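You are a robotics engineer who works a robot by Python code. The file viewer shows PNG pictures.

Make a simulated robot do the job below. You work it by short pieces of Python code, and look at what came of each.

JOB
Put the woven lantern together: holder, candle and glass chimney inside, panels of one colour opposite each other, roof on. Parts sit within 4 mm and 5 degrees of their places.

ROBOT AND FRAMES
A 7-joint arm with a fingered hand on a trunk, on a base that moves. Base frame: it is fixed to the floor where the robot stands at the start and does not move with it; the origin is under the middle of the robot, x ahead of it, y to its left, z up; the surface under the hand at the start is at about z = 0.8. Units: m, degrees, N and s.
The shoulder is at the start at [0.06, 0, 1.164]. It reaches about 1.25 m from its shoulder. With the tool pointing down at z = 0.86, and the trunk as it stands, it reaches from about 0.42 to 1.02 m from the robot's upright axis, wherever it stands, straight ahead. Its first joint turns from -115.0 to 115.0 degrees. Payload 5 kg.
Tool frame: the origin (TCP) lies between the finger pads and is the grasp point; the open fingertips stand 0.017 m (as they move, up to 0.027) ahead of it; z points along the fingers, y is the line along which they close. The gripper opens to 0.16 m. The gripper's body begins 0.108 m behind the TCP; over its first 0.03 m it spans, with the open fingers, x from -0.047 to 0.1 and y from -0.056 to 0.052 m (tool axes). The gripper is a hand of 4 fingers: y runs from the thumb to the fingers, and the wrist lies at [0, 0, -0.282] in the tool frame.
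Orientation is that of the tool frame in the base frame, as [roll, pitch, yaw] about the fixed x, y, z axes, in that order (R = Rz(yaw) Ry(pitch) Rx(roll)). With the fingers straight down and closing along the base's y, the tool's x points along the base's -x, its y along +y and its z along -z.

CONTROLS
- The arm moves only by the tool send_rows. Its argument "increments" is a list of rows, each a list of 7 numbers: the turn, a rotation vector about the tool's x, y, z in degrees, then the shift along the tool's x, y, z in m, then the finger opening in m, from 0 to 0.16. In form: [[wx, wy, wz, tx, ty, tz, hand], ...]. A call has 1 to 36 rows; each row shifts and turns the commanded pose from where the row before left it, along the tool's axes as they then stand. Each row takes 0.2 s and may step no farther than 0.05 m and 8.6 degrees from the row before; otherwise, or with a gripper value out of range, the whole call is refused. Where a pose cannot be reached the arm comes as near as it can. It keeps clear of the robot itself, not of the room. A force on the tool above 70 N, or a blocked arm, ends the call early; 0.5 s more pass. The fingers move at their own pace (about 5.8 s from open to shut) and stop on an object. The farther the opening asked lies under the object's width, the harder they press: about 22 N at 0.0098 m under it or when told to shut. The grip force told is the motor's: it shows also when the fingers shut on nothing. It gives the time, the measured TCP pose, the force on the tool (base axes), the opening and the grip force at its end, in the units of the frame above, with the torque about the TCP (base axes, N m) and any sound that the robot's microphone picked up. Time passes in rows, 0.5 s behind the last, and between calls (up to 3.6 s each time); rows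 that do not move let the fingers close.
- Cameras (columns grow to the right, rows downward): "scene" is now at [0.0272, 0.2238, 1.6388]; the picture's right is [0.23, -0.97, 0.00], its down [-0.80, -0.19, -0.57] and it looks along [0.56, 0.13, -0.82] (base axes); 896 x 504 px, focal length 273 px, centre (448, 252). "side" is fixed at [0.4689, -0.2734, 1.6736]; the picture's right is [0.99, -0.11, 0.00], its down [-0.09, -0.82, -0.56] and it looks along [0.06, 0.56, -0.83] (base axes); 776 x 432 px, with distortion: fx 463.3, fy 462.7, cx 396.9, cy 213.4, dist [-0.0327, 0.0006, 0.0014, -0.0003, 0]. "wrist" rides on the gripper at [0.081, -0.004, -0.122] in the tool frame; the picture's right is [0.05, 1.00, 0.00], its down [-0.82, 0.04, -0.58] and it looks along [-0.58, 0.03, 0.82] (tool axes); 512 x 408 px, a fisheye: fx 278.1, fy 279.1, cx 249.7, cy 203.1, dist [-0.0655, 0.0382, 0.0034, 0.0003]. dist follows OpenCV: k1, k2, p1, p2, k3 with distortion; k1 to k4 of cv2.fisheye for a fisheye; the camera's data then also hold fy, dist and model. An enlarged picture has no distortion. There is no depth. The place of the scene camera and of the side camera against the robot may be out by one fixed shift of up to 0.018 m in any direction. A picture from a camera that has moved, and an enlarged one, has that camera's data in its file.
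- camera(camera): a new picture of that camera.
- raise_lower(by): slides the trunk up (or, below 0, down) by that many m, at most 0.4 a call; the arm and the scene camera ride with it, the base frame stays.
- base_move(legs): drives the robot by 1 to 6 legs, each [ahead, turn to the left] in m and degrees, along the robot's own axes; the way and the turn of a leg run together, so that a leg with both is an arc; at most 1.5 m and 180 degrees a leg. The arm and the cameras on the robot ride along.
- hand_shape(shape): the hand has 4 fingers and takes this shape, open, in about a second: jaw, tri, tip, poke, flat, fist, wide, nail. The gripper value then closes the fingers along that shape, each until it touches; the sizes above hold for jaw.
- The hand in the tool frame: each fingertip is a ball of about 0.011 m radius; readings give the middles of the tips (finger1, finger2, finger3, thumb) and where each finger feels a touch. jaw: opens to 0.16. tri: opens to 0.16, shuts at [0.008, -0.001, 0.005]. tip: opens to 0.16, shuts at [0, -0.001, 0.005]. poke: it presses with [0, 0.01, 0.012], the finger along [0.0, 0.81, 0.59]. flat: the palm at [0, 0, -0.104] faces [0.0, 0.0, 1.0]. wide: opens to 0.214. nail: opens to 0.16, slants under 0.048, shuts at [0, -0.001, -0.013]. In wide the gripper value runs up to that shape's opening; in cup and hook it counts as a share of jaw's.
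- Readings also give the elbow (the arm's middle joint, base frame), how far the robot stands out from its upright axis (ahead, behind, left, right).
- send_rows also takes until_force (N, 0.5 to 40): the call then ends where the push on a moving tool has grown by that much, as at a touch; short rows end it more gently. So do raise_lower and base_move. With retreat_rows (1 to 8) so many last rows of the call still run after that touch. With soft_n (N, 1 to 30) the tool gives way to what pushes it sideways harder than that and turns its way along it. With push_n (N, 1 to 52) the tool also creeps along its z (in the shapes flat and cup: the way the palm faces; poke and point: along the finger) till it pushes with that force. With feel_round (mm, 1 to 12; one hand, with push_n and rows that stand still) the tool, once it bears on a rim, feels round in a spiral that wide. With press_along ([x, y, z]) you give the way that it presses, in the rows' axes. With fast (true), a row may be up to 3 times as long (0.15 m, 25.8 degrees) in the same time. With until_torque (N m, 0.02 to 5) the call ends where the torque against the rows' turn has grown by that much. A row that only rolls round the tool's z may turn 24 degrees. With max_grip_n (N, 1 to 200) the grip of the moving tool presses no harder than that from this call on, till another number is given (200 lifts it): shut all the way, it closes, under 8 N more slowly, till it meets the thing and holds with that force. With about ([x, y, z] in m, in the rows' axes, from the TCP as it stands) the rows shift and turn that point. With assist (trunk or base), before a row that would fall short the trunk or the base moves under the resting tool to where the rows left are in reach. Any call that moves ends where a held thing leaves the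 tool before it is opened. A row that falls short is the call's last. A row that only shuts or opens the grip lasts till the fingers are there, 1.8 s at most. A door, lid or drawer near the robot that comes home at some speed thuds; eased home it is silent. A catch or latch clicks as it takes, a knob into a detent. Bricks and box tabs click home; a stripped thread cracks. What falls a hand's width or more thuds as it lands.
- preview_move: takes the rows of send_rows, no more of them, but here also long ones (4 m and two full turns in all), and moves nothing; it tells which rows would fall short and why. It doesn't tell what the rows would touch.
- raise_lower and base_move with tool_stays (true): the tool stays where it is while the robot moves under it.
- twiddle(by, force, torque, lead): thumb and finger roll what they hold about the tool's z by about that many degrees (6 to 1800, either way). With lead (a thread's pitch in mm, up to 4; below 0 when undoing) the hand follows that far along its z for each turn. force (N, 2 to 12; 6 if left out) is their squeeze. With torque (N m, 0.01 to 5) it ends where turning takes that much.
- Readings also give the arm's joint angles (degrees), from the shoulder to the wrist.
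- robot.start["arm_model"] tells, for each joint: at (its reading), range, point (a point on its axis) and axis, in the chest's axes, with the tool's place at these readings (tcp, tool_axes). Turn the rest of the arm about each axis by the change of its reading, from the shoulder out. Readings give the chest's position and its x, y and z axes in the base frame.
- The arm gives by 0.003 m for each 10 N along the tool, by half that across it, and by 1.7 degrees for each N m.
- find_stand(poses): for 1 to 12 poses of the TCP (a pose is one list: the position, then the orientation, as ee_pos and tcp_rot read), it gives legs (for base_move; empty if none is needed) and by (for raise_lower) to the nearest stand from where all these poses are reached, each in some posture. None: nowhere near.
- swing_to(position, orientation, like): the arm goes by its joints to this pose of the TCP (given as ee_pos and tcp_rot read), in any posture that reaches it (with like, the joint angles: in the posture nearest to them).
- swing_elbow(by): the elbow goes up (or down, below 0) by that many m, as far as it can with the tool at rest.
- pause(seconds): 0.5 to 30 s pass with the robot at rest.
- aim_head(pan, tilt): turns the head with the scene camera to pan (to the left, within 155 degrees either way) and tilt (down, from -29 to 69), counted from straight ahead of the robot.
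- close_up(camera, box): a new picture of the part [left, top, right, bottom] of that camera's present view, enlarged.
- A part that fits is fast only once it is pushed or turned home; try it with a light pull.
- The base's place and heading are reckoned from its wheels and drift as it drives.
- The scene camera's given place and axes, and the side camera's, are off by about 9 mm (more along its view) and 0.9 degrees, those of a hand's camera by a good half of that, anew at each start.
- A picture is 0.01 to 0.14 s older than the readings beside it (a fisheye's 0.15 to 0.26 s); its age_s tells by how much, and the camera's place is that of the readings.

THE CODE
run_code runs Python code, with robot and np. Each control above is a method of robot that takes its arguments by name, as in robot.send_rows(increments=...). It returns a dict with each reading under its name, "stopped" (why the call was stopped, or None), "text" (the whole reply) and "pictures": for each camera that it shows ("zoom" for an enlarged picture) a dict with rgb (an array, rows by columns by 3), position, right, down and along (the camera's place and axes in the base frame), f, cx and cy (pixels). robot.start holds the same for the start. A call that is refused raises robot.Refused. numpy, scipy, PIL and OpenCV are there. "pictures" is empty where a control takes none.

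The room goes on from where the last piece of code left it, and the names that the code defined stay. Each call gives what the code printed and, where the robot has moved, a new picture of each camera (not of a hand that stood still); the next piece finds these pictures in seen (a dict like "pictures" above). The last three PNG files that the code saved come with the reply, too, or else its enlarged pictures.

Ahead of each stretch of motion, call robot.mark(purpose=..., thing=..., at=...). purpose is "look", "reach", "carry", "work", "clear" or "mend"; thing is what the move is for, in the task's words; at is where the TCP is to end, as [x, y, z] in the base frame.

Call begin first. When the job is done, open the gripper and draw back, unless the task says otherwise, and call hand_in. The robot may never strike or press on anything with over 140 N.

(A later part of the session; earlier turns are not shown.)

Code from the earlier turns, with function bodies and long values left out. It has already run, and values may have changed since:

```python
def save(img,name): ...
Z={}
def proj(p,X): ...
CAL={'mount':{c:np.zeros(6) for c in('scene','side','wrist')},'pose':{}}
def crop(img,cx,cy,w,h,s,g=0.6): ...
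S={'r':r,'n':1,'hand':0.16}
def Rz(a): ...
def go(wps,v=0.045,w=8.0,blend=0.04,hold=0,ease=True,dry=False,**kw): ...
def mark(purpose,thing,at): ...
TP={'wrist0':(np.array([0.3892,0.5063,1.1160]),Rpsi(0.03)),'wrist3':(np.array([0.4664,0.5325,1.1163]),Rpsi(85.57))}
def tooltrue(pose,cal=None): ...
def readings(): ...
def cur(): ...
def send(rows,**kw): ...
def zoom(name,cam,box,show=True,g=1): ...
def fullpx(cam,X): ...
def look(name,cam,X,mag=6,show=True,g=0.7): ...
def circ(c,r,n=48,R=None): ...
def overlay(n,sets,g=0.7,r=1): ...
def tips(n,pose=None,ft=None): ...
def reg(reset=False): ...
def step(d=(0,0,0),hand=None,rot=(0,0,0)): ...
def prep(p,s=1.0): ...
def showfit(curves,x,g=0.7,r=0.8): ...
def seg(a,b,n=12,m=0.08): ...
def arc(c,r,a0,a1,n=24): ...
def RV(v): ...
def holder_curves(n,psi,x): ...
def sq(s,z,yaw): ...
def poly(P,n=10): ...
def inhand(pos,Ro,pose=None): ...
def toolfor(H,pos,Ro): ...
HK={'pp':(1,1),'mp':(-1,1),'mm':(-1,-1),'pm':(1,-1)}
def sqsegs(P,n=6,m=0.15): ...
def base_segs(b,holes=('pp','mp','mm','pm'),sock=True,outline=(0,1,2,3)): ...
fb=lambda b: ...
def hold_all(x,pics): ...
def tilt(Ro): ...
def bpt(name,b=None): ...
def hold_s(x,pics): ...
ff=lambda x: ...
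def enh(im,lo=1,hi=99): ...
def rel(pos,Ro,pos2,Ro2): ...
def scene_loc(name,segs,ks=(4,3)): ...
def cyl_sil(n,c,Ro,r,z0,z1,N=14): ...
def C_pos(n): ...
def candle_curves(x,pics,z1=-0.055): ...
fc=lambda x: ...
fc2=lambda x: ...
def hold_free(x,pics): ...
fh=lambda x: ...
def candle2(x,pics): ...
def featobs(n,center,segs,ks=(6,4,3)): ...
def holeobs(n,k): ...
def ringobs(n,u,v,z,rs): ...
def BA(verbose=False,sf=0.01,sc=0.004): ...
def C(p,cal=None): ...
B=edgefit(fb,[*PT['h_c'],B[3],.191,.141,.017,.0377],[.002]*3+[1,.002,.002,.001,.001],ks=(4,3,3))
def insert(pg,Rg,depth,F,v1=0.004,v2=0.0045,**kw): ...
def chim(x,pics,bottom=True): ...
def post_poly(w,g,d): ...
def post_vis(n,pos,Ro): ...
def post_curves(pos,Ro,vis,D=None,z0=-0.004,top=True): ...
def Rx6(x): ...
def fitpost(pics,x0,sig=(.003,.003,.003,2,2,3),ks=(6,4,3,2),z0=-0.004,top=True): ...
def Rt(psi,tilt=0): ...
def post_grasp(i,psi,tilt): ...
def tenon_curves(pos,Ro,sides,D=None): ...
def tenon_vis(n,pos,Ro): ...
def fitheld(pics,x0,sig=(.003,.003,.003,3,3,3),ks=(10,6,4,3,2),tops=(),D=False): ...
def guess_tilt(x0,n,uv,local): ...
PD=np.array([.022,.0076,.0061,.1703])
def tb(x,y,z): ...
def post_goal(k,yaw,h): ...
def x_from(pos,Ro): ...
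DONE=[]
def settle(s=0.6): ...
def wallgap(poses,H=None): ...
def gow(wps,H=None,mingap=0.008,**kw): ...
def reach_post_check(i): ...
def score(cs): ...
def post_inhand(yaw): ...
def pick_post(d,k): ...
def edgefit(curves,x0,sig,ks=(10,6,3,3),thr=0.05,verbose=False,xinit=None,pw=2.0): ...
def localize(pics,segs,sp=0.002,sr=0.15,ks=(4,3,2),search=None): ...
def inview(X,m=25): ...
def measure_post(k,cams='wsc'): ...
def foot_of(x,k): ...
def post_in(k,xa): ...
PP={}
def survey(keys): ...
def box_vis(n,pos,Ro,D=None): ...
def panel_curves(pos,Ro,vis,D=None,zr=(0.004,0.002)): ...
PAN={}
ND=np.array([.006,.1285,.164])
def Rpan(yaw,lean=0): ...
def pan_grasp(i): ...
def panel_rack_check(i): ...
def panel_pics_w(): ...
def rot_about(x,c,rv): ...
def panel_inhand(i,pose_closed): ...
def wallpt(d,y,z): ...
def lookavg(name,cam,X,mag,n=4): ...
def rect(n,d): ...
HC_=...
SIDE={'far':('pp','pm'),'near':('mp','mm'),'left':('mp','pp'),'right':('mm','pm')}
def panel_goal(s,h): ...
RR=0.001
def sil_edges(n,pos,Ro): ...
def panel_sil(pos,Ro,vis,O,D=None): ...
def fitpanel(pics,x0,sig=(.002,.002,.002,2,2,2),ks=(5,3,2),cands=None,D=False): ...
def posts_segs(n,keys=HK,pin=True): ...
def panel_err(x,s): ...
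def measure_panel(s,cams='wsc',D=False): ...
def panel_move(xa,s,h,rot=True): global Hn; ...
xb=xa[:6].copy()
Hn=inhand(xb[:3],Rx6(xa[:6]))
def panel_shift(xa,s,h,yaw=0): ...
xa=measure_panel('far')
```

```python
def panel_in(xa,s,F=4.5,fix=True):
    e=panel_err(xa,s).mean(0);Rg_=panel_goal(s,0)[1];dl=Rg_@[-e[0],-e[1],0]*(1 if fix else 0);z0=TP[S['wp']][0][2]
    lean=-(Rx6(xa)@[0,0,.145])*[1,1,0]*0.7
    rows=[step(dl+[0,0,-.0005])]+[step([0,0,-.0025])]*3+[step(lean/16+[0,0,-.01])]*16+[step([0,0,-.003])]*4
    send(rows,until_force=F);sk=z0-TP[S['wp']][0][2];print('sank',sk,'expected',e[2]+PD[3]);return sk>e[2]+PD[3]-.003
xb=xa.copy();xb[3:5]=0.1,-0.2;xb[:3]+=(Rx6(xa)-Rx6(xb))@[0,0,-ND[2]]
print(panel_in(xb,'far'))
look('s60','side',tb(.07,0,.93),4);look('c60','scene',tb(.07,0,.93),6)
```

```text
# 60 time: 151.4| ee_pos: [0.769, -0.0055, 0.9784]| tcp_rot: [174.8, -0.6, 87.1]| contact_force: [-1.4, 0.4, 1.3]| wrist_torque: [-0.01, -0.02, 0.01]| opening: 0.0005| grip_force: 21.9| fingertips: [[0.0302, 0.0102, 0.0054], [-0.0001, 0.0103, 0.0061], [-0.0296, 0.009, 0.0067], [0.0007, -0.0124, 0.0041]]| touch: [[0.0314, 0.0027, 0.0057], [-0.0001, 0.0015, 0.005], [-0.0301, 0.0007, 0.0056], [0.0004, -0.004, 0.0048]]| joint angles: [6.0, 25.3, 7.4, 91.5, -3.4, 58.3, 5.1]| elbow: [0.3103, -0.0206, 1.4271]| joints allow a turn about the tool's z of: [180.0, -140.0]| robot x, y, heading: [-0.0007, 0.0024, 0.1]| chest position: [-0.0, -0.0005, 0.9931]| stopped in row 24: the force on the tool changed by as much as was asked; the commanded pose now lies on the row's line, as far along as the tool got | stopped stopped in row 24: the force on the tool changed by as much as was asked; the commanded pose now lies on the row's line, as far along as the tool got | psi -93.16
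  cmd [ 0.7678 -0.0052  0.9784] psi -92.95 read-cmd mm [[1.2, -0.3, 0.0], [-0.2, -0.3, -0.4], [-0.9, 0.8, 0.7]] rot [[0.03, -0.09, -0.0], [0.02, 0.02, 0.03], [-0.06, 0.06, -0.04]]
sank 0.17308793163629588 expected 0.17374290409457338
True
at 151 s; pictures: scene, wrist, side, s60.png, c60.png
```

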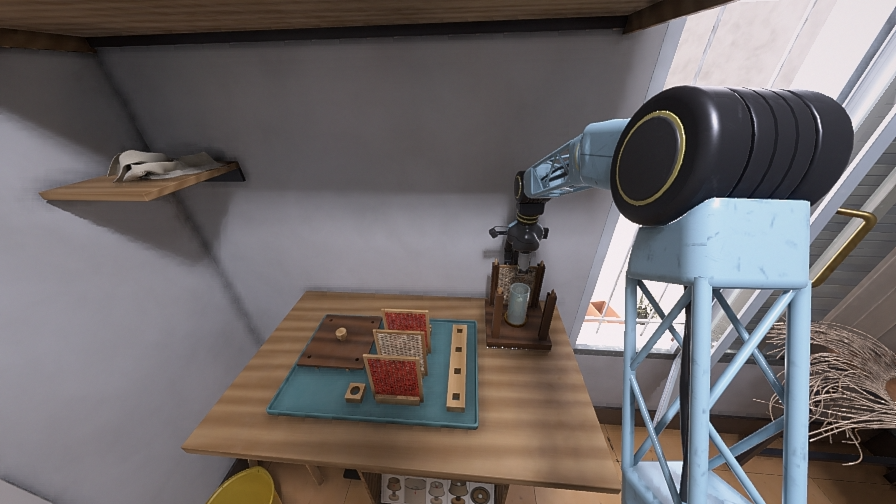

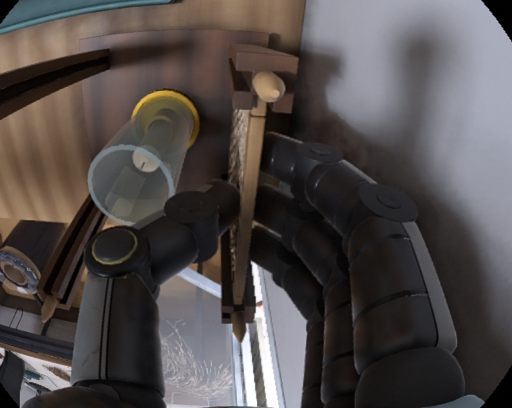

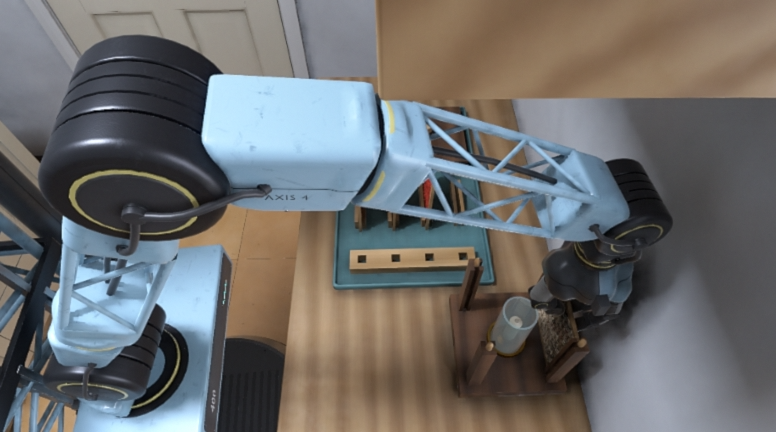

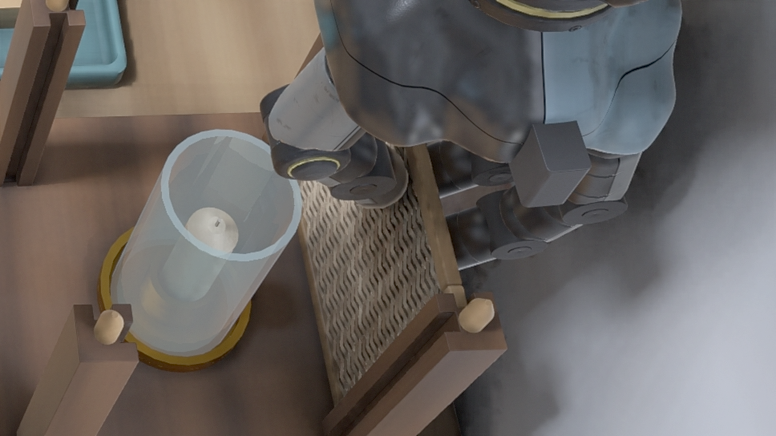

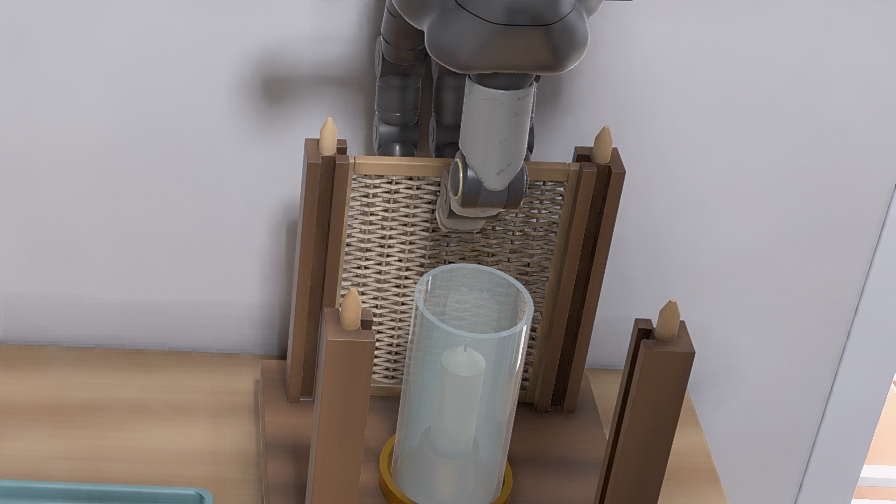

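```python
def next_panel(i):
    p,R=cur()
    mark('clear','panel',p+[0,0,.08])
    send([step(hand=0.015)])
    assert S['r']['opening']>0.011
    pg,Rg=pan_grasp(i)
    mark('reach','panel',pg)
    gow([(p+[-.001,0,0.05],),(p+[-.002,0,0.092],),(pg+[0,0,.10],Rg,0.024),(pg+[0,0,.045],)],H=HC_,mingap=.004,blend=0.025,v=0.035,hold=1)
    return panel_rack_check(i)
d,x=next_panel(3)
survey(DONE)
```

```text
# 61 time: 152.7| ee_pos: [0.7691, -0.0063, 0.9792]| tcp_rot: [174.8, -0.6, 87.1]| contact_force: [-0.5, -0.5, 0.2]| mean force: [0.35, 0.36, 0.76]| wrist_torque: [-0.02, -0.04, 0.01]| opening: 0.0134| grip_force: 0.1| fingertips: [[0.03, 0.0181, 0.0075], [0.0005, 0.0177, 0.0058], [-0.0309, 0.0182, 0.0072], [0.001, -0.0206, 0.0046]]| joint angles: [6.1, 25.3, 7.4, 91.5, -3.3, 58.3, 5.0]| elbow: [0.3103, -0.0206, 1.4271]| joints allow a turn about the tool's z of: [180.0, -140.0]| robot x, y, heading: [-0.0007, 0.0024, 0.1]| chest position: [-0.0, -0.0005, 0.9931] | stopped None | psi -92.95
  cmd [ 0.7678 -0.0052  0.9784] psi -92.95 read-cmd mm [[1.3, -1.1, 0.8], [-0.2, -1.1, -0.4], [-2.0, -0.7, 0.9]] rot [[0.03, -0.09, -0.0], [0.1, 0.02, -0.01], [0.04, 0.05, -0.13]]
wall gap 0.012345889251713538
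# 62 time: 156.5| ee_pos: [0.6028, 0.3289, 1.0068]| tcp_rot: [177.2, -0.2, 85.8]| contact_force: [0.4, 0.0, 0.4]| wrist_torque: [0.01, -0.01, -0.01]| opening: 0.0214| grip_force: 0.1| fingertips: [[0.0296, 0.0225, 0.0077], [-0.0004, 0.0229, 0.0058], [-0.0297, 0.0233, 0.0065], [0.0001, -0.0249, 0.0048]]| joint angles: [-19.7, 18.2, 15.1, 99.1, -7.1, 61.2, 41.5]| elbow: [0.2393, 0.0769, 1.4555]| joints allow a turn about the tool's z of: [60.0, -260.0]| robot x, y, heading: [-0.0007, 0.0024, 0.1]| chest position: [-0.0, -0.0004, 0.9932] | stopped None | psi -94.50
  cmd [0.6017 0.3321 1.0033] psi -94.50 read-cmd mm [[1.1, -3.2, 3.5], [1.4, -3.4, 1.8], [-0.6, -1.6, 1.0]] rot [[0.21, 0.08, 0.3], [0.21, 0.15, 0.3], [0.32, 0.26, 0.29]]
[ 0.6016  0.3305  0.9681  0.1081  1.5971 -4.4873] in tool [ 0.001  -0.0043  0.0571] (286, 220, 141, 0.72)
  loc scene62 [0.98   0.0002 0.6666] [-0.027   0.0833 -0.0071] (96, 88, 53, 0.46)
pm [-0.718   0.3902  0.6978] [-0.1329 -0.1361  0.2648] (442, 441, 384, 0.25)
pp [-0.5985  0.505   0.5781] [-0.1253 -0.1274 -0.2539] (442, 437, 321, 0.27)
mm [-0.143   0.3867  0.9069] [-0.177  -0.024  -1.6874] (350, 349, 306, 0.29)
mp [-0.3507  0.0193  0.5617] [-0.0663 -0.0482 -0.2593] (350, 350, 303, 0.23)
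at 157 s; pictures: scene, wrist, side, a.png, b.png
```

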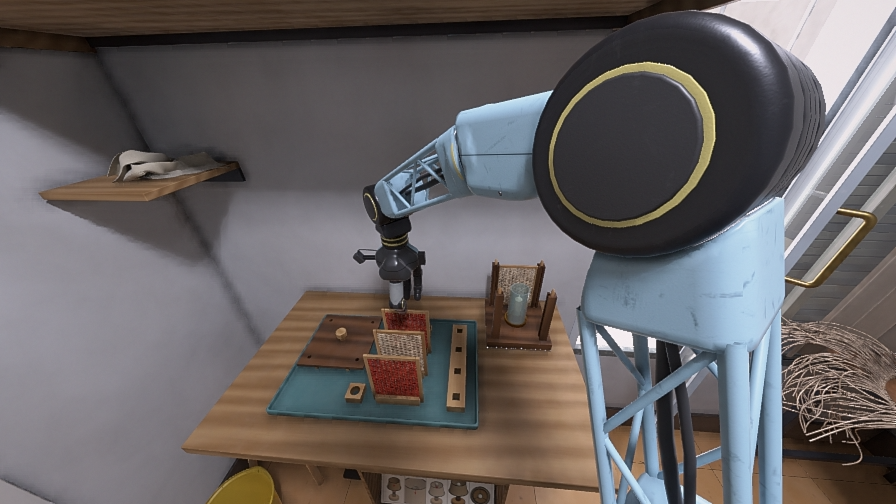

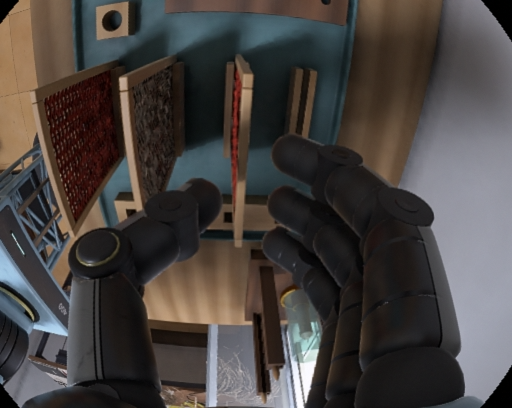

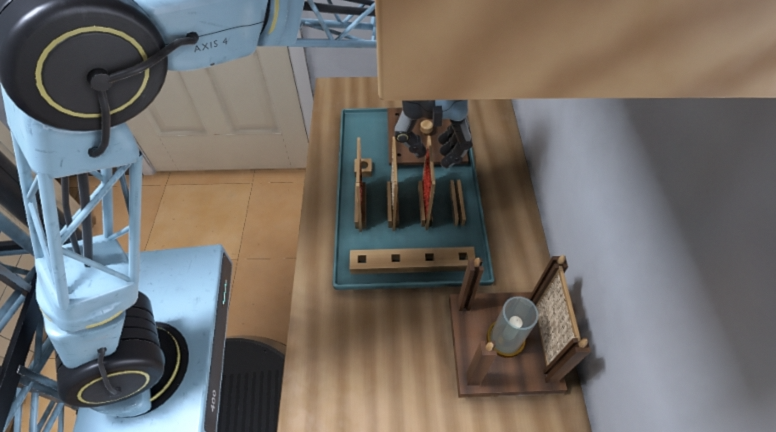

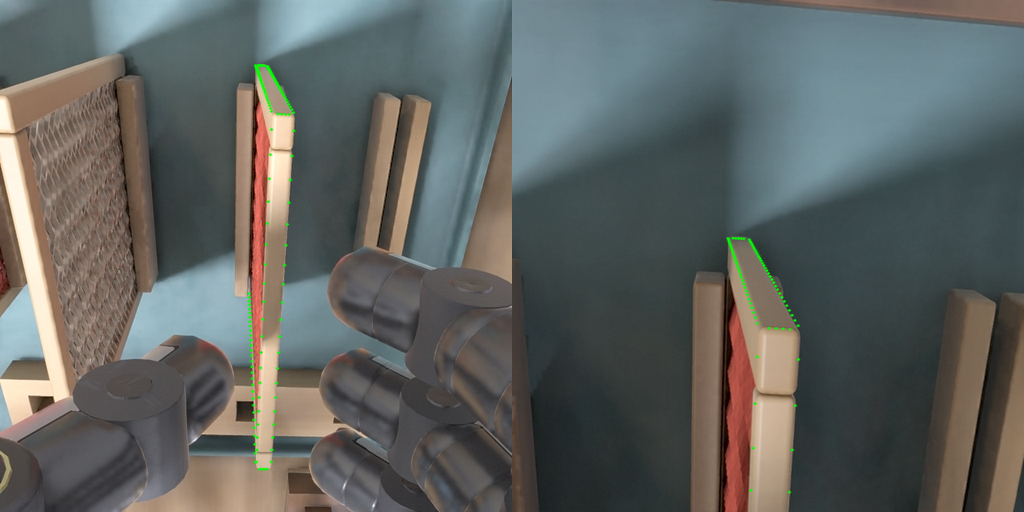

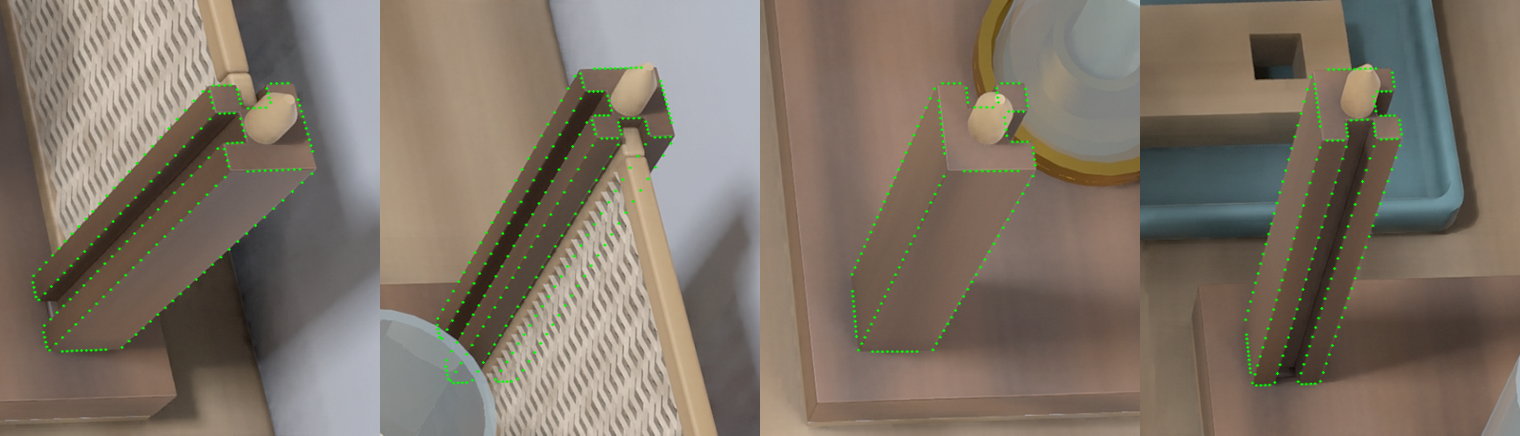

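```python
def pick_panel(i,x,s):
    t,R=tooltrue(S['wp']);x=x.copy();x[2]=0.9725;d=(x[:3]+Rx6(x)@[0,0,-.02]-t)@R
    p,R=cur()
    go([(p+R@(d-[0,-.0008,.005]),None,0.02)],v=0.02)
    send([step(hand=0.0)])
    assert S['r']['grip_force']>6
    mark('carry','panel',panel_goal(s,-PD[3])[0]-[0,0,.015])
    p,R=cur();up=Rx6(PAN[i])[:,2]
    go([(p+up*0.05,)],v=0.016)
    assert not S['r']['stopped']
    return panel_inhand(i,None)
Hn,x,_=pick_panel(3,x,'right')
assert abs(x[3])<2 and abs(x[4]-1.7)<2.5
pg,Rg=toolfor(Hn,*panel_goal('right',.023));p,R=cur()
wps=[(p+[0.02,-.03,.13],),(tb(-.03,.08,pg[2]+.02),Rg),(pg+[0,0,.02],),(pg,)]
gow(wps,H=HC_,blend=0.04,v=0.035,w=7.5,hold=2)
xa=measure_panel('right')
```

```text
# 63 time: 157.8| ee_pos: [0.6014, 0.3321, 0.9581]| tcp_rot: [177.2, -0.3, 85.8]| contact_force: [0.0, -0.5, -0.2]| wrist_torque: [-0.03, -0.03, -0.01]| opening: 0.0182| grip_force: 0.1| fingertips: [[0.0301, 0.0209, 0.0075], [0.0002, 0.0211, 0.0063], [-0.0295, 0.0217, 0.0073], [0.0002, -0.0233, 0.0052]]| joint angles: [-20.4, 20.4, 14.7, 102.3, -8.0, 55.8, 42.6]| elbow: [0.2573, 0.0828, 1.4482]| joints allow a turn about the tool's z of: [50.0, -260.0]| robot x, y, heading: [-0.0007, 0.0024, 0.1]| chest position: [-0.0, -0.0004, 0.9931] | stopped None | psi -94.50
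  cmd [0.6009 0.3331 0.9555] psi -94.50 read-cmd mm [[0.5, -1.0, 2.6], [0.4, -1.2, 2.3], [-0.1, -1.4, 1.3]] rot [[0.31, 0.07, 0.3], [0.28, 0.07, 0.39], [0.15, 0.21, 0.31]]
# 64 time: 159.2| ee_pos: [0.6014, 0.3319, 0.9582]| tcp_rot: [177.1, -0.3, 85.8]| contact_force: [-0.4, -0.8, 0.0]| mean force: [0.12, 0.21, 0.31]| wrist_torque: [0.0, 0.01, -0.04]| opening: 0.0006| grip_force: 22.8| fingertips: [[0.0301, 0.0109, 0.0068], [0.0, 0.0106, 0.0065], [-0.03, 0.0107, 0.0064], [0.0001, -0.0117, 0.0036]]| touch: [[0.0301, 0.0032, 0.0061], [0.0008, 0.003, 0.0047], [-0.0302, 0.0026, 0.0063], [0.0001, -0.0033, 0.0054]]| joint angles: [-20.4, 20.4, 14.7, 102.3, -8.0, 55.8, 42.6]| elbow: [0.2562, 0.0862, 1.4527]| joints allow a turn about the tool's z of: [50.0, -260.0]| robot x, y, heading: [-0.0007, 0.0024, 0.1]| chest position: [-0.0, -0.0004, 0.9931] | stopped None | psi -94.50
  cmd [0.6009 0.3331 0.9555] psi -94.50 read-cmd mm [[0.5, -1.2, 2.7], [0.4, -1.2, 2.3], [-0.1, -1.6, 1.4]] rot [[0.3, -0.03, 0.3], [0.28, 0.07, 0.39], [0.16, 0.17, 0.28]]
# 65 time: 161.0| ee_pos: [0.6034, 0.3312, 1.0069]| tcp_rot: [177.1, -0.3, 85.8]| contact_force: [-0.1, 0.4, -0.7]| wrist_torque: [-0.03, -0.02, 0.0]| opening: 0.0005| grip_force: 21.9| fingertips: [[0.0301, 0.0109, 0.0068], [0.0, 0.0106, 0.0065], [-0.03, 0.0107, 0.0064], [0.0001, -0.0117, 0.0036]]| touch: [[0.0301, 0.0031, 0.0065], [0.0, 0.0031, 0.0054], [-0.0297, 0.0027, 0.0059], [-0.0005, -0.0026, 0.0049]]| joint angles: [-20.0, 18.2, 14.9, 98.8, -7.0, 61.4, 41.6]| elbow: [0.2367, 0.0763, 1.4551]| joints allow a turn about the tool's z of: [60.0, -260.0]| robot x, y, heading: [-0.0007, 0.0024, 0.1]| chest position: [-0.0001, -0.0005, 0.9932] | stopped None | psi -94.50
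  cmd [0.6023 0.3331 1.0055] psi -94.50 read-cmd mm [[1.1, -1.9, 1.4], [1.1, -2.6, 1.8], [-0.1, -0.0, 2.7]] rot [[0.3, -0.03, 0.3], [0.27, 0.09, 0.23], [0.19, 0.14, 0.33]]
inhand [ 0.6038  0.3313  1.0235 -0.1386  2.3493 -3.7677] [-0.0001 -0.0004  0.0039] (240, 171, 148, 0.24)
wall gap 0.0664306814312019
# 66 time: 166.1| ee_pos: [0.6968, -0.0742, 1.1726]| tcp_rot: [174.9, -0.8, 175.1]| contact_force: [-0.5, 1.3, -1.3]| mean force: [0.05, -0.34, -0.81]| wrist_torque: [0.02, 0.04, -0.01]| opening: 0.0003| grip_force: 22.2| fingertips: [[0.0303, 0.0108, 0.0067], [0.0, 0.0106, 0.0065], [-0.03, 0.0107, 0.0064], [0.0001, -0.0117, 0.0036]]| touch: [[0.0294, 0.0025, 0.0065], [0.0005, 0.0028, 0.005], [-0.0296, 0.0037, 0.0056], [0.0002, -0.0031, 0.0049]]| joint angles: [18.6, 16.9, 12.9, 79.5, 1.4, 84.9, -91.4]| elbow: [0.2356, -0.0495, 1.4559]| joints allow a turn about the tool's z of: [270.0, -60.0]| robot x, y, heading: [-0.0007, 0.0024, 0.1]| chest position: [-0.0, -0.0005, 0.9932] | stopped None | psi -4.96
  cmd [ 0.6952 -0.0714  1.1718] psi -4.96 read-cmd mm [[1.6, -2.8, 0.8], [2.0, -4.0, 1.1], [1.2, -4.2, 2.7]] rot [[-0.02, 0.24, 0.01], [0.03, 0.23, -0.0], [-0.06, 0.26, -0.06]]
  loc wrist66 [0.6123 0.0586 1.6779] [-0.1128  0.1508  0.1512] (730, 562, 372, 0.51)
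  loc scene66 [1.0237 0.0049 0.7176] [-0.0355  0.0793 -0.0077] (754, 624, 482, 0.27)
w   [-0.4356  0.0217 85.2962] [[-4.47, -2.47, 25.98], [-4.98, -2.46, 26.01]] (240, 163, 136, 0.2)
sc  [-0.4443 -0.0644 85.172 ] [[-4.33, -2.67, 24.94], [-5.11, -2.66, 25.17]] (360, 188, 164, 0.23)
all [-0.4656  0.0435 85.2158] [[-4.41, -2.55, 25.16], [-5.1, -2.55, 25.15]] (600, 348, 293, 0.25)
at 166 s; pictures: scene, wrist, side, c.png, a.png
```

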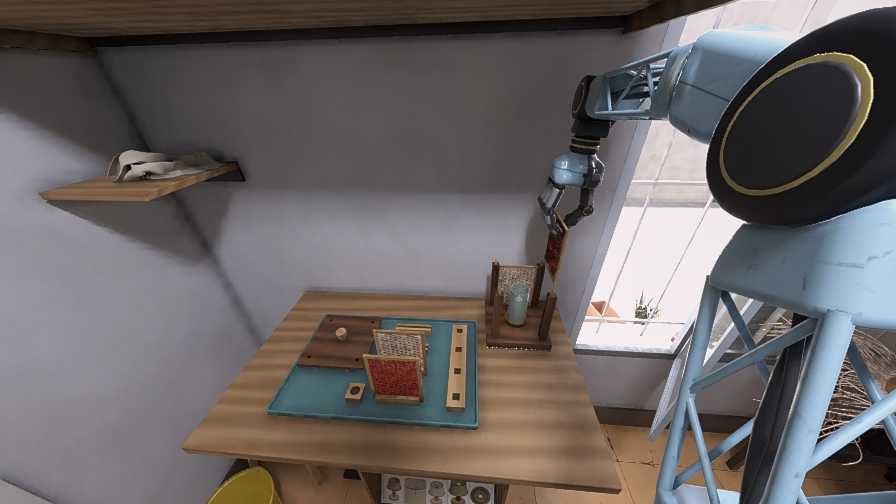

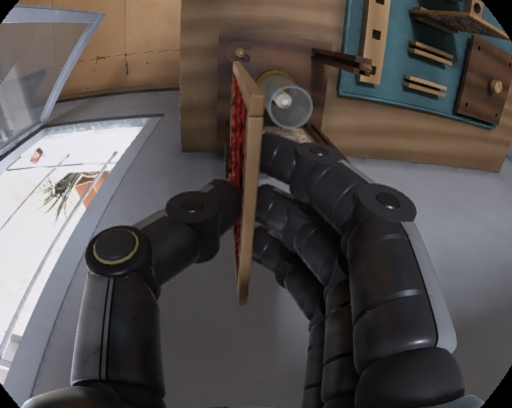

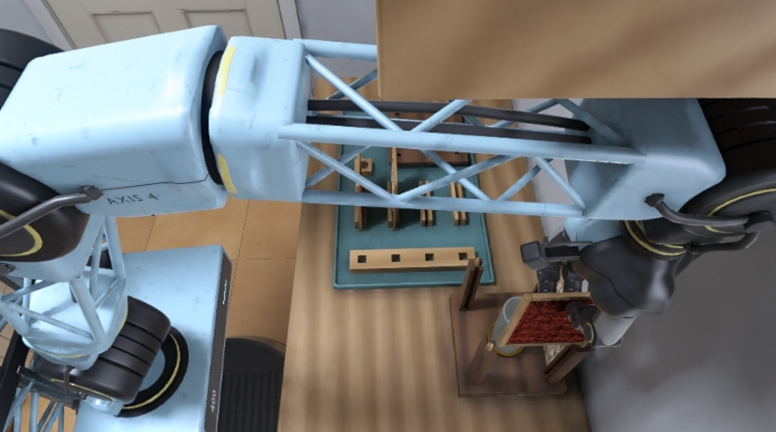

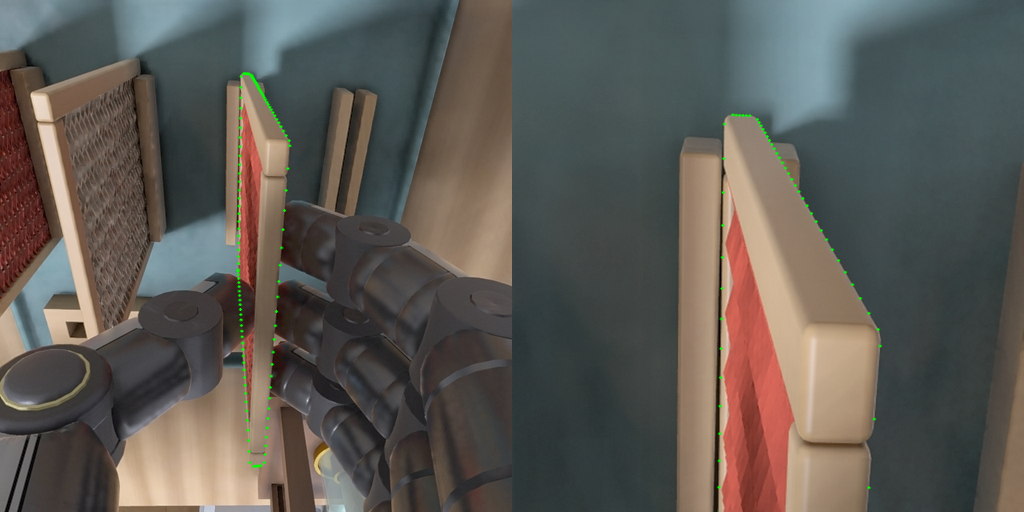

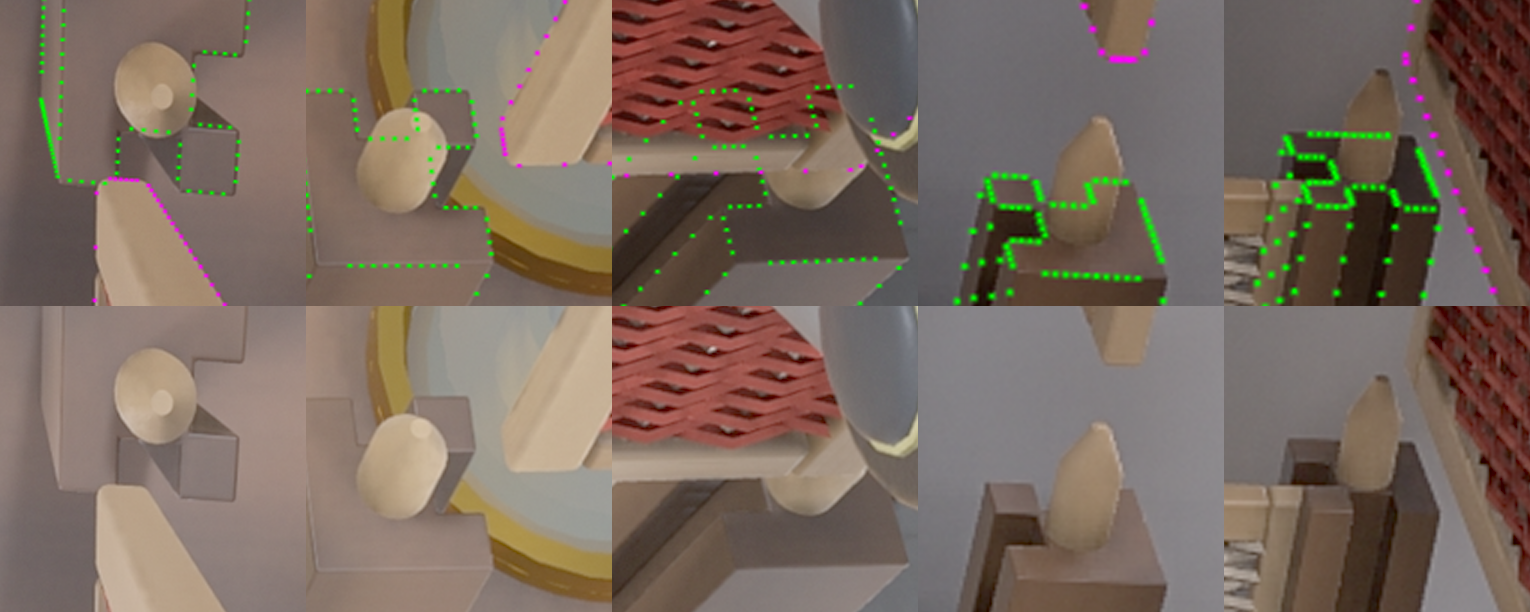

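```python
Hn=inhand(xa[:3],Rx6(xa))
panel_move(xa,'right',0.0155)
xa=measure_panel('right')
e=panel_err(xa,'right')
if np.abs(e[:,:2]).max()<0.0025 and abs(e[0,0]-e[1,0])<0.0007:
    panel_shift(xa,'right',0.003);xa=measure_panel('right')
```

```text
# 67 time: 167.3| ee_pos: [0.6951, -0.07, 1.1635]| tcp_rot: [174.4, -0.8, 175.2]| contact_force: [-0.4, 0.4, -0.8]| mean force: [-0.01, 0.02, -0.65]| wrist_torque: [-0.01, 0.04, -0.01]| opening: 0.0003| grip_force: 22.3| fingertips: [[0.0303, 0.0108, 0.0067], [0.0, 0.0106, 0.0065], [-0.03, 0.0107, 0.0064], [0.0001, -0.0117, 0.0036]]| touch: [[0.0297, 0.0035, 0.0066], [0.0002, 0.003, 0.0049], [-0.0299, 0.0035, 0.0047], [-0.0005, -0.0028, 0.0053]]| joint angles: [18.7, 16.6, 13.0, 81.0, 1.9, 83.7, -91.4]| elbow: [0.2368, -0.0493, 1.4604]| joints allow a turn about the tool's z of: [270.0, -60.0]| robot x, y, heading: [-0.0007, 0.0024, 0.1]| chest position: [-0.0, -0.0006, 0.9932] | stopped None | psi -4.65
  cmd [ 0.6929 -0.0677  1.1621] psi -4.65 read-cmd mm [[2.2, -2.3, 1.4], [2.0, -4.3, 2.2], [0.7, -3.9, 2.2]] rot [[0.01, 0.24, -0.2], [0.02, 0.23, -0.38], [-0.15, 0.16, -0.32]]
  loc wrist67 [0.8408 0.2393 0.9875] [-0.1209  0.1372  0.041 ] (722, 514, 324, 0.58)
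  loc scene67 [ 1.0423 -0.0273  0.7348] [-0.0283  0.092   0.0022] (754, 626, 463, 0.27)
w   [-0.0471  0.0018 85.1344] [[0.55, -0.25, 16.01], [-0.32, -0.25, 16.02]] (240, 160, 132, 0.21)
sc  [ 0.0219 -0.0929 85.2018] [[0.79, -0.22, 15.65], [0.07, -0.22, 15.85]] (360, 185, 166, 0.24)
all [ 0.0225 -0.0479 85.2538] [[0.66, -0.25, 15.82], [0.06, -0.25, 15.92]] (600, 344, 285, 0.28)
# 68 time: 168.6| ee_pos: [0.6948, -0.0711, 1.1505]| tcp_rot: [174.4, -0.8, 175.2]| contact_force: [0.7, -0.3, -0.5]| mean force: [-0.05, -0.14, -1.05]| wrist_torque: [0.02, 0.0, 0.0]| opening: 0.0003| grip_force: 22.4| fingertips: [[0.0303, 0.0108, 0.0067], [0.0, 0.0106, 0.0065], [-0.03, 0.0107, 0.0064], [0.0001, -0.0117, 0.0036]]| touch: [[0.03, 0.0025, 0.0065], [0.0001, 0.0028, 0.0044], [-0.0304, 0.0031, 0.0052], [-0.0001, -0.003, 0.0053]]| joint angles: [18.7, 16.7, 13.0, 82.7, 1.9, 82.0, -91.5]| elbow: [0.2384, -0.0492, 1.4614]| joints allow a turn about the tool's z of: [270.0, -60.0]| robot x, y, heading: [-0.0007, 0.0024, 0.1]| chest position: [-0.0, -0.0005, 0.9932] | stopped None | psi -4.65
  cmd [ 0.6927 -0.068   1.1492] psi -4.65 read-cmd mm [[2.1, -3.1, 1.3], [2.0, -3.0, 0.3], [0.7, -3.4, 1.4]] rot [[0.01, 0.24, -0.2], [0.04, 0.32, -0.34], [-0.0, 0.19, -0.34]]
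  loc wrist68 [0.7154 0.6973 1.368 ] [-0.1462  0.0884 -0.0137] (714, 472, 309, 0.6)
  loc scene68 [ 1.0689 -0.1211  0.7769] [-0.0246  0.0925 -0.003 ] (754, 624, 452, 0.26)
w   [-0.0191 -0.0211 85.0786] [[1.32, 0.17, 2.32], [0.32, 0.17, 2.37]] (240, 163, 126, 0.24)
sc  [ 0.027  -0.1004 85.1706] [[1.37, -0.08, 1.63], [0.58, -0.08, 1.84]] (360, 193, 159, 0.25)
all [-0.0179 -0.0606 85.1419] [[1.38, -0.02, 1.79], [0.52, -0.01, 1.93]] (600, 357, 277, 0.27)
at 169 s; pictures: scene, wrist, side, a.png
```

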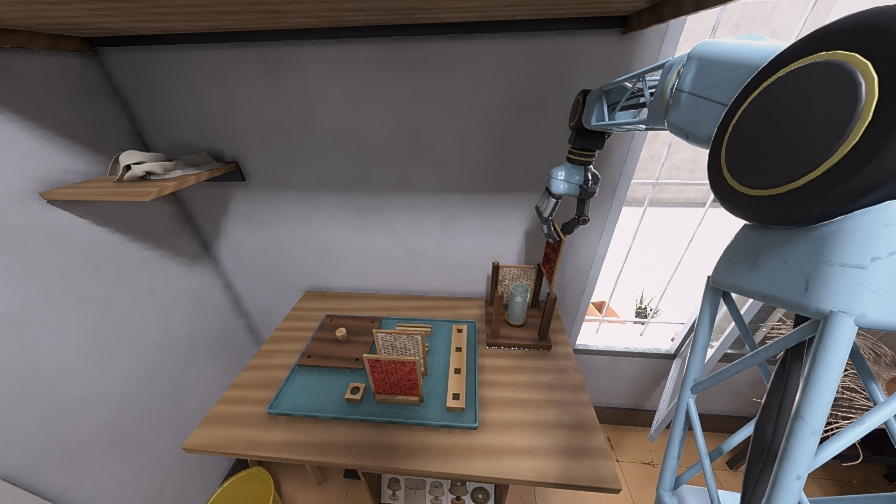

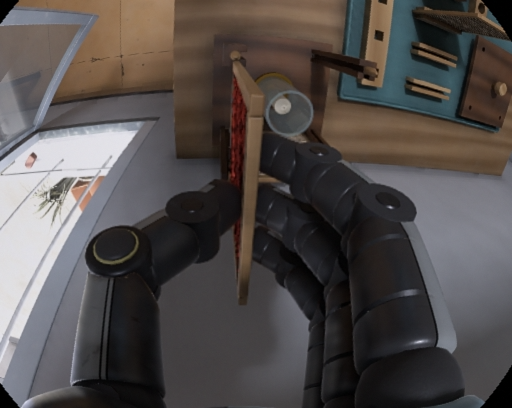

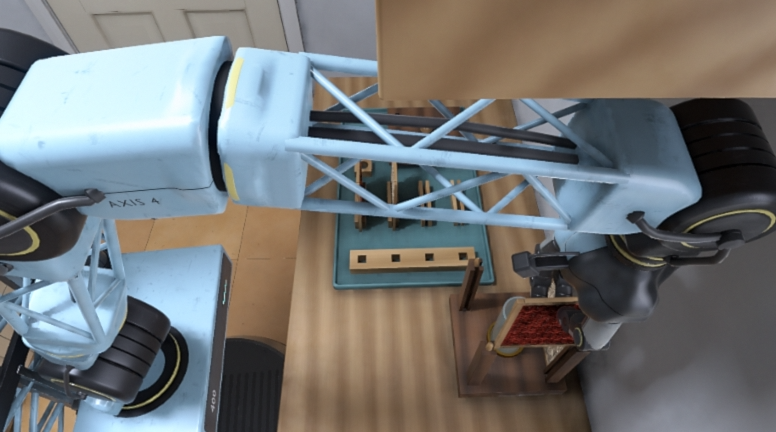

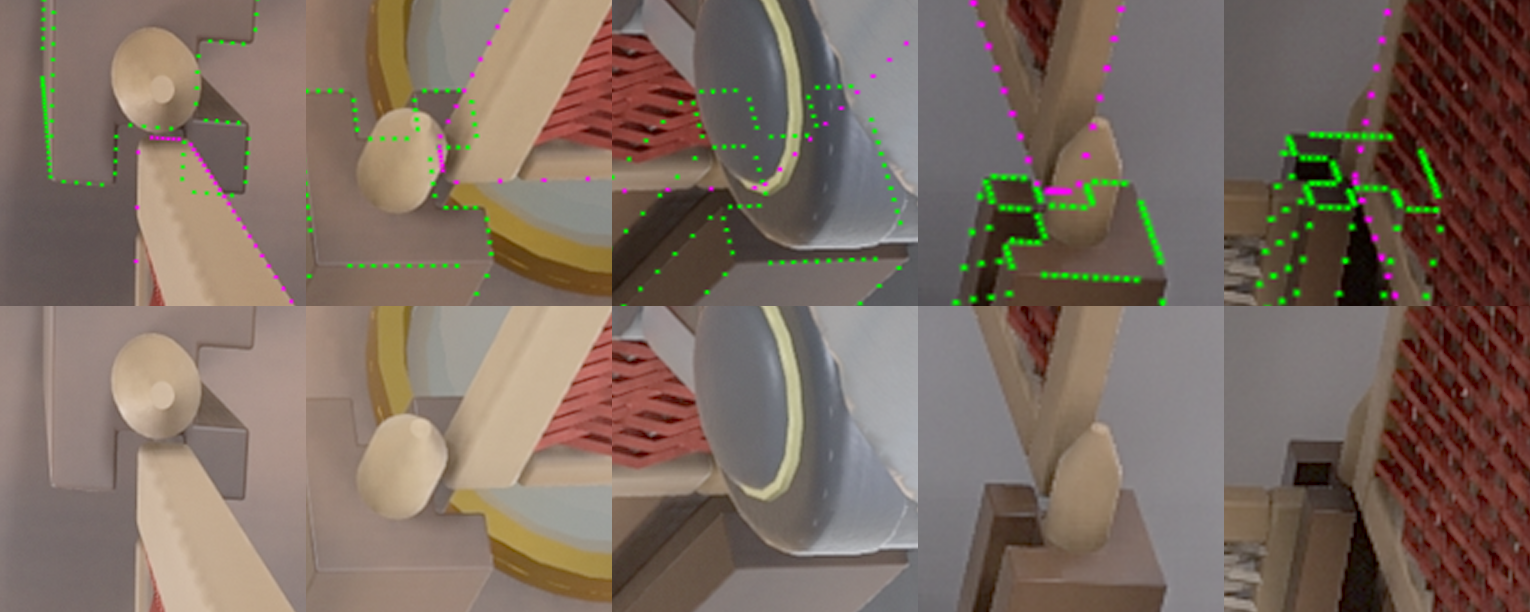

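```python
def groove(k,other):
    d=PP[other][:3]-PP[k][:3];Rk=Rx6(PP[k]);c=[Rk@[-.008,0,0],Rk@[0,.008,0]];return PP[k][:3]+max(c,key=lambda v:v@d)
def panel_goal(s,h):
    ka,kb=SIDE[s];a,b=groove(ka,kb),groove(kb,ka);d=a-b
    return (a+b)/2+[0,0,ND[2]+h],Rz(np.degrees(np.arctan2(d[1],d[0]))-90)
def panel_trim(xa,s,gy=1.0,gt=1.0):
    e=panel_err(xa,s);Rg_=panel_goal(s,0)[1];m=e.mean(0);yaw=np.degrees((e[0,0]-e[1,0])/ND[1]);print('trim',m*1000,yaw)
    send([step(Rg_@[-m[0],-m[1],0]*gt,rot=(0,0,yaw*gy))]+[step()]*2)
panel_trim(xa,'right',1.05,1.1)
xa=measure_panel('right')
```

```text
trim [ 1.0849 -0.0182  1.8702] 0.47072741483768094
# 69 time: 169.3| ee_pos: [0.6943, -0.0714, 1.1506]| tcp_rot: [174.3, -0.8, 175.9]| contact_force: [-0.3, -0.7, -0.7]| mean force: [-0.09, -0.43, 0.18]| wrist_torque: [-0.03, 0.01, 0.01]| opening: 0.0003| grip_force: 22.2| fingertips: [[0.0303, 0.0108, 0.0067], [0.0, 0.0106, 0.0065], [-0.03, 0.0107, 0.0064], [0.0001, -0.0117, 0.0036]]| touch: [[0.0297, 0.003, 0.0055], [0.0009, 0.0028, 0.0047], [-0.0307, 0.0031, 0.0047], [0.0, -0.004, 0.0048]]| joint angles: [18.8, 16.7, 13.1, 82.6, 1.8, 82.1, -92.4]| elbow: [0.2384, -0.0492, 1.4614]| joints allow a turn about the tool's z of: [270.0, -60.0]| robot x, y, heading: [-0.0007, 0.0024, 0.1]| chest position: [-0.0, -0.0006, 0.9932] | stopped None | psi -4.16
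  cmd [ 0.6926 -0.0692  1.1492] psi -4.16 read-cmd mm [[1.7, -2.2, 1.4], [2.0, -2.6, 1.2], [1.1, -1.1, 1.3]] rot [[0.11, 0.24, 0.0], [-0.03, 0.23, 0.08], [-0.07, 0.19, -0.07]]
  loc wrist69 [ 1.1157 -0.3293  0.456 ] [-0.1471  0.1227 -0.1149] (714, 471, 293, 0.55)
  loc scene69 [ 1.109  -0.1421  0.797 ] [-0.025   0.0937  0.0064] (754, 628, 455, 0.26)
w   [-0.0302 -0.0063 85.7988] [[-0.44, -0.2, 1.84], [-0.03, -0.2, 1.85]] (240, 161, 129, 0.24)
sc  [ 0.01   -0.0723 86.0298] [[-0.68, -0.18, 1.38], [0.26, -0.17, 1.54]] (360, 196, 150, 0.26)
all [-0.018  -0.0638 85.9631] [[-0.58, -0.16, 1.46], [0.2, -0.15, 1.61]] (600, 357, 274, 0.36)
at 169 s; pictures: scene, wrist, side, a.png
```

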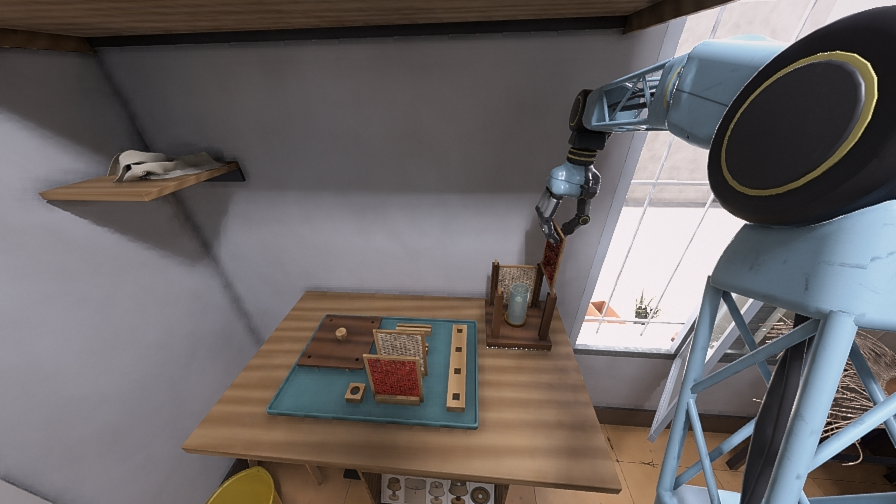

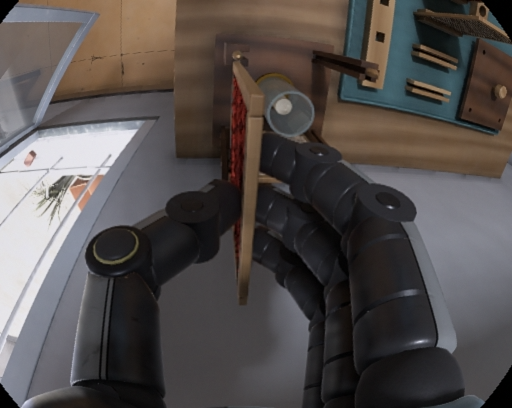

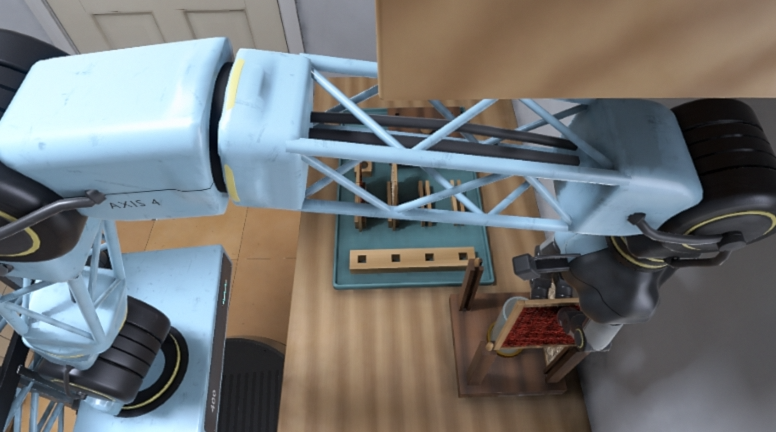

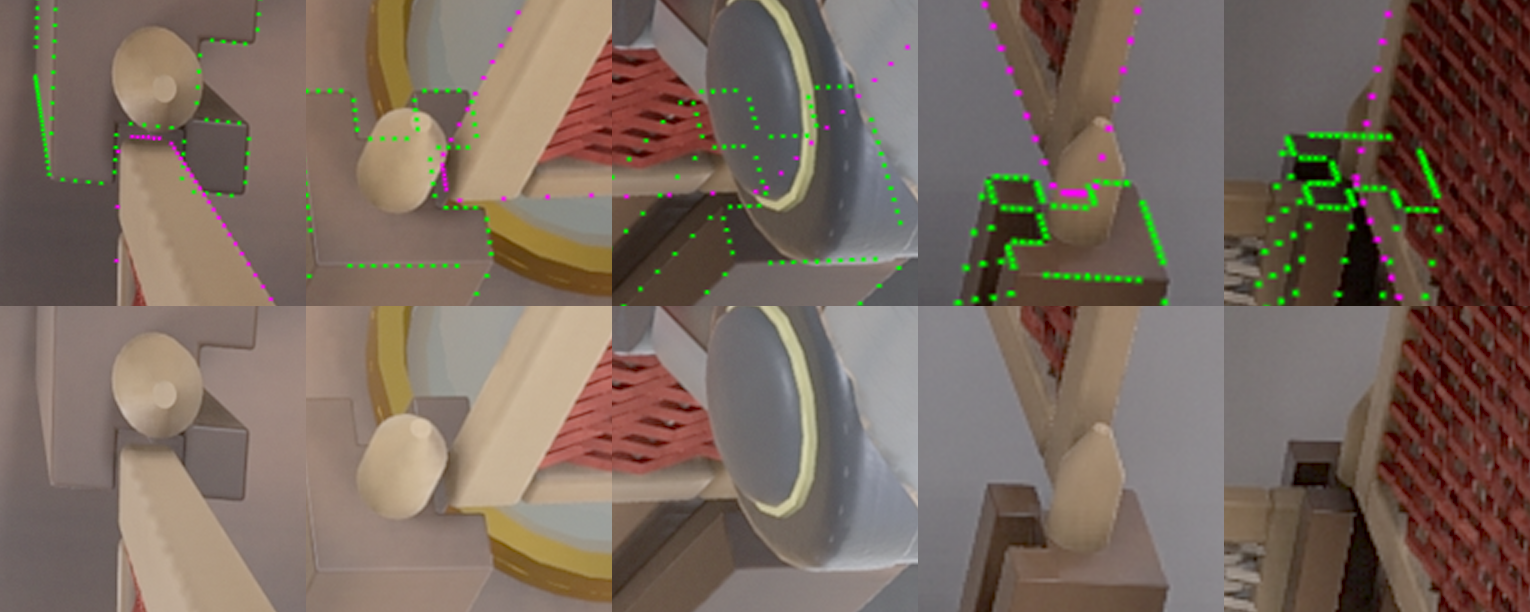

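```python
ok=panel_in(xa,'right');print(ok)
look('c70','scene',tb(0,-.04,.93),6)
```

```text
# 70 time: 177.7| ee_pos: [0.6939, -0.0701, 0.9781]| tcp_rot: [174.3, -0.9, 175.9]| contact_force: [0.9, -0.7, 1.2]| wrist_torque: [-0.01, 0.0, 0.02]| opening: 0.0| grip_force: 21.6| fingertips: [[0.0303, 0.0108, 0.0067], [0.0, 0.0106, 0.0065], [-0.03, 0.0107, 0.0064], [-0.0001, -0.013, 0.0045]]| touch: [[0.0304, 0.0032, 0.0063], [0.0002, 0.0028, 0.0051], [-0.0299, 0.0018, 0.0048], [0.0003, -0.0033, 0.0054]]| joint angles: [20.1, 21.5, 14.6, 97.9, 0.3, 62.3, -92.5]| elbow: [0.2748, -0.0679, 1.441]| joints allow a turn about the tool's z of: [280.0, -40.0]| robot x, y, heading: [-0.0007, 0.0024, 0.1]| chest position: [-0.0001, -0.0006, 0.9936]| stopped in row 23: the force on the tool changed by as much as was asked; the commanded pose now lies on the row's line, as far along as the tool got | stopped stopped in row 23: the force on the tool changed by as much as was asked; the commanded pose now lies on the row's line, as far along as the tool got | psi -4.16
  cmd [ 0.6933 -0.0703  0.9789] psi -4.15 read-cmd mm [[0.6, 0.2, -0.8], [0.4, 0.0, 0.4], [-1.3, -0.2, 0.1]] rot [[0.07, 0.04, -0.03], [-0.01, -0.01, 0.04], [-0.06, -0.03, -0.02]]
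sank 0.1715483854504951 expected 0.1718332191338865
True
at 178 s; pictures: scene, wrist, side, c70.png
```

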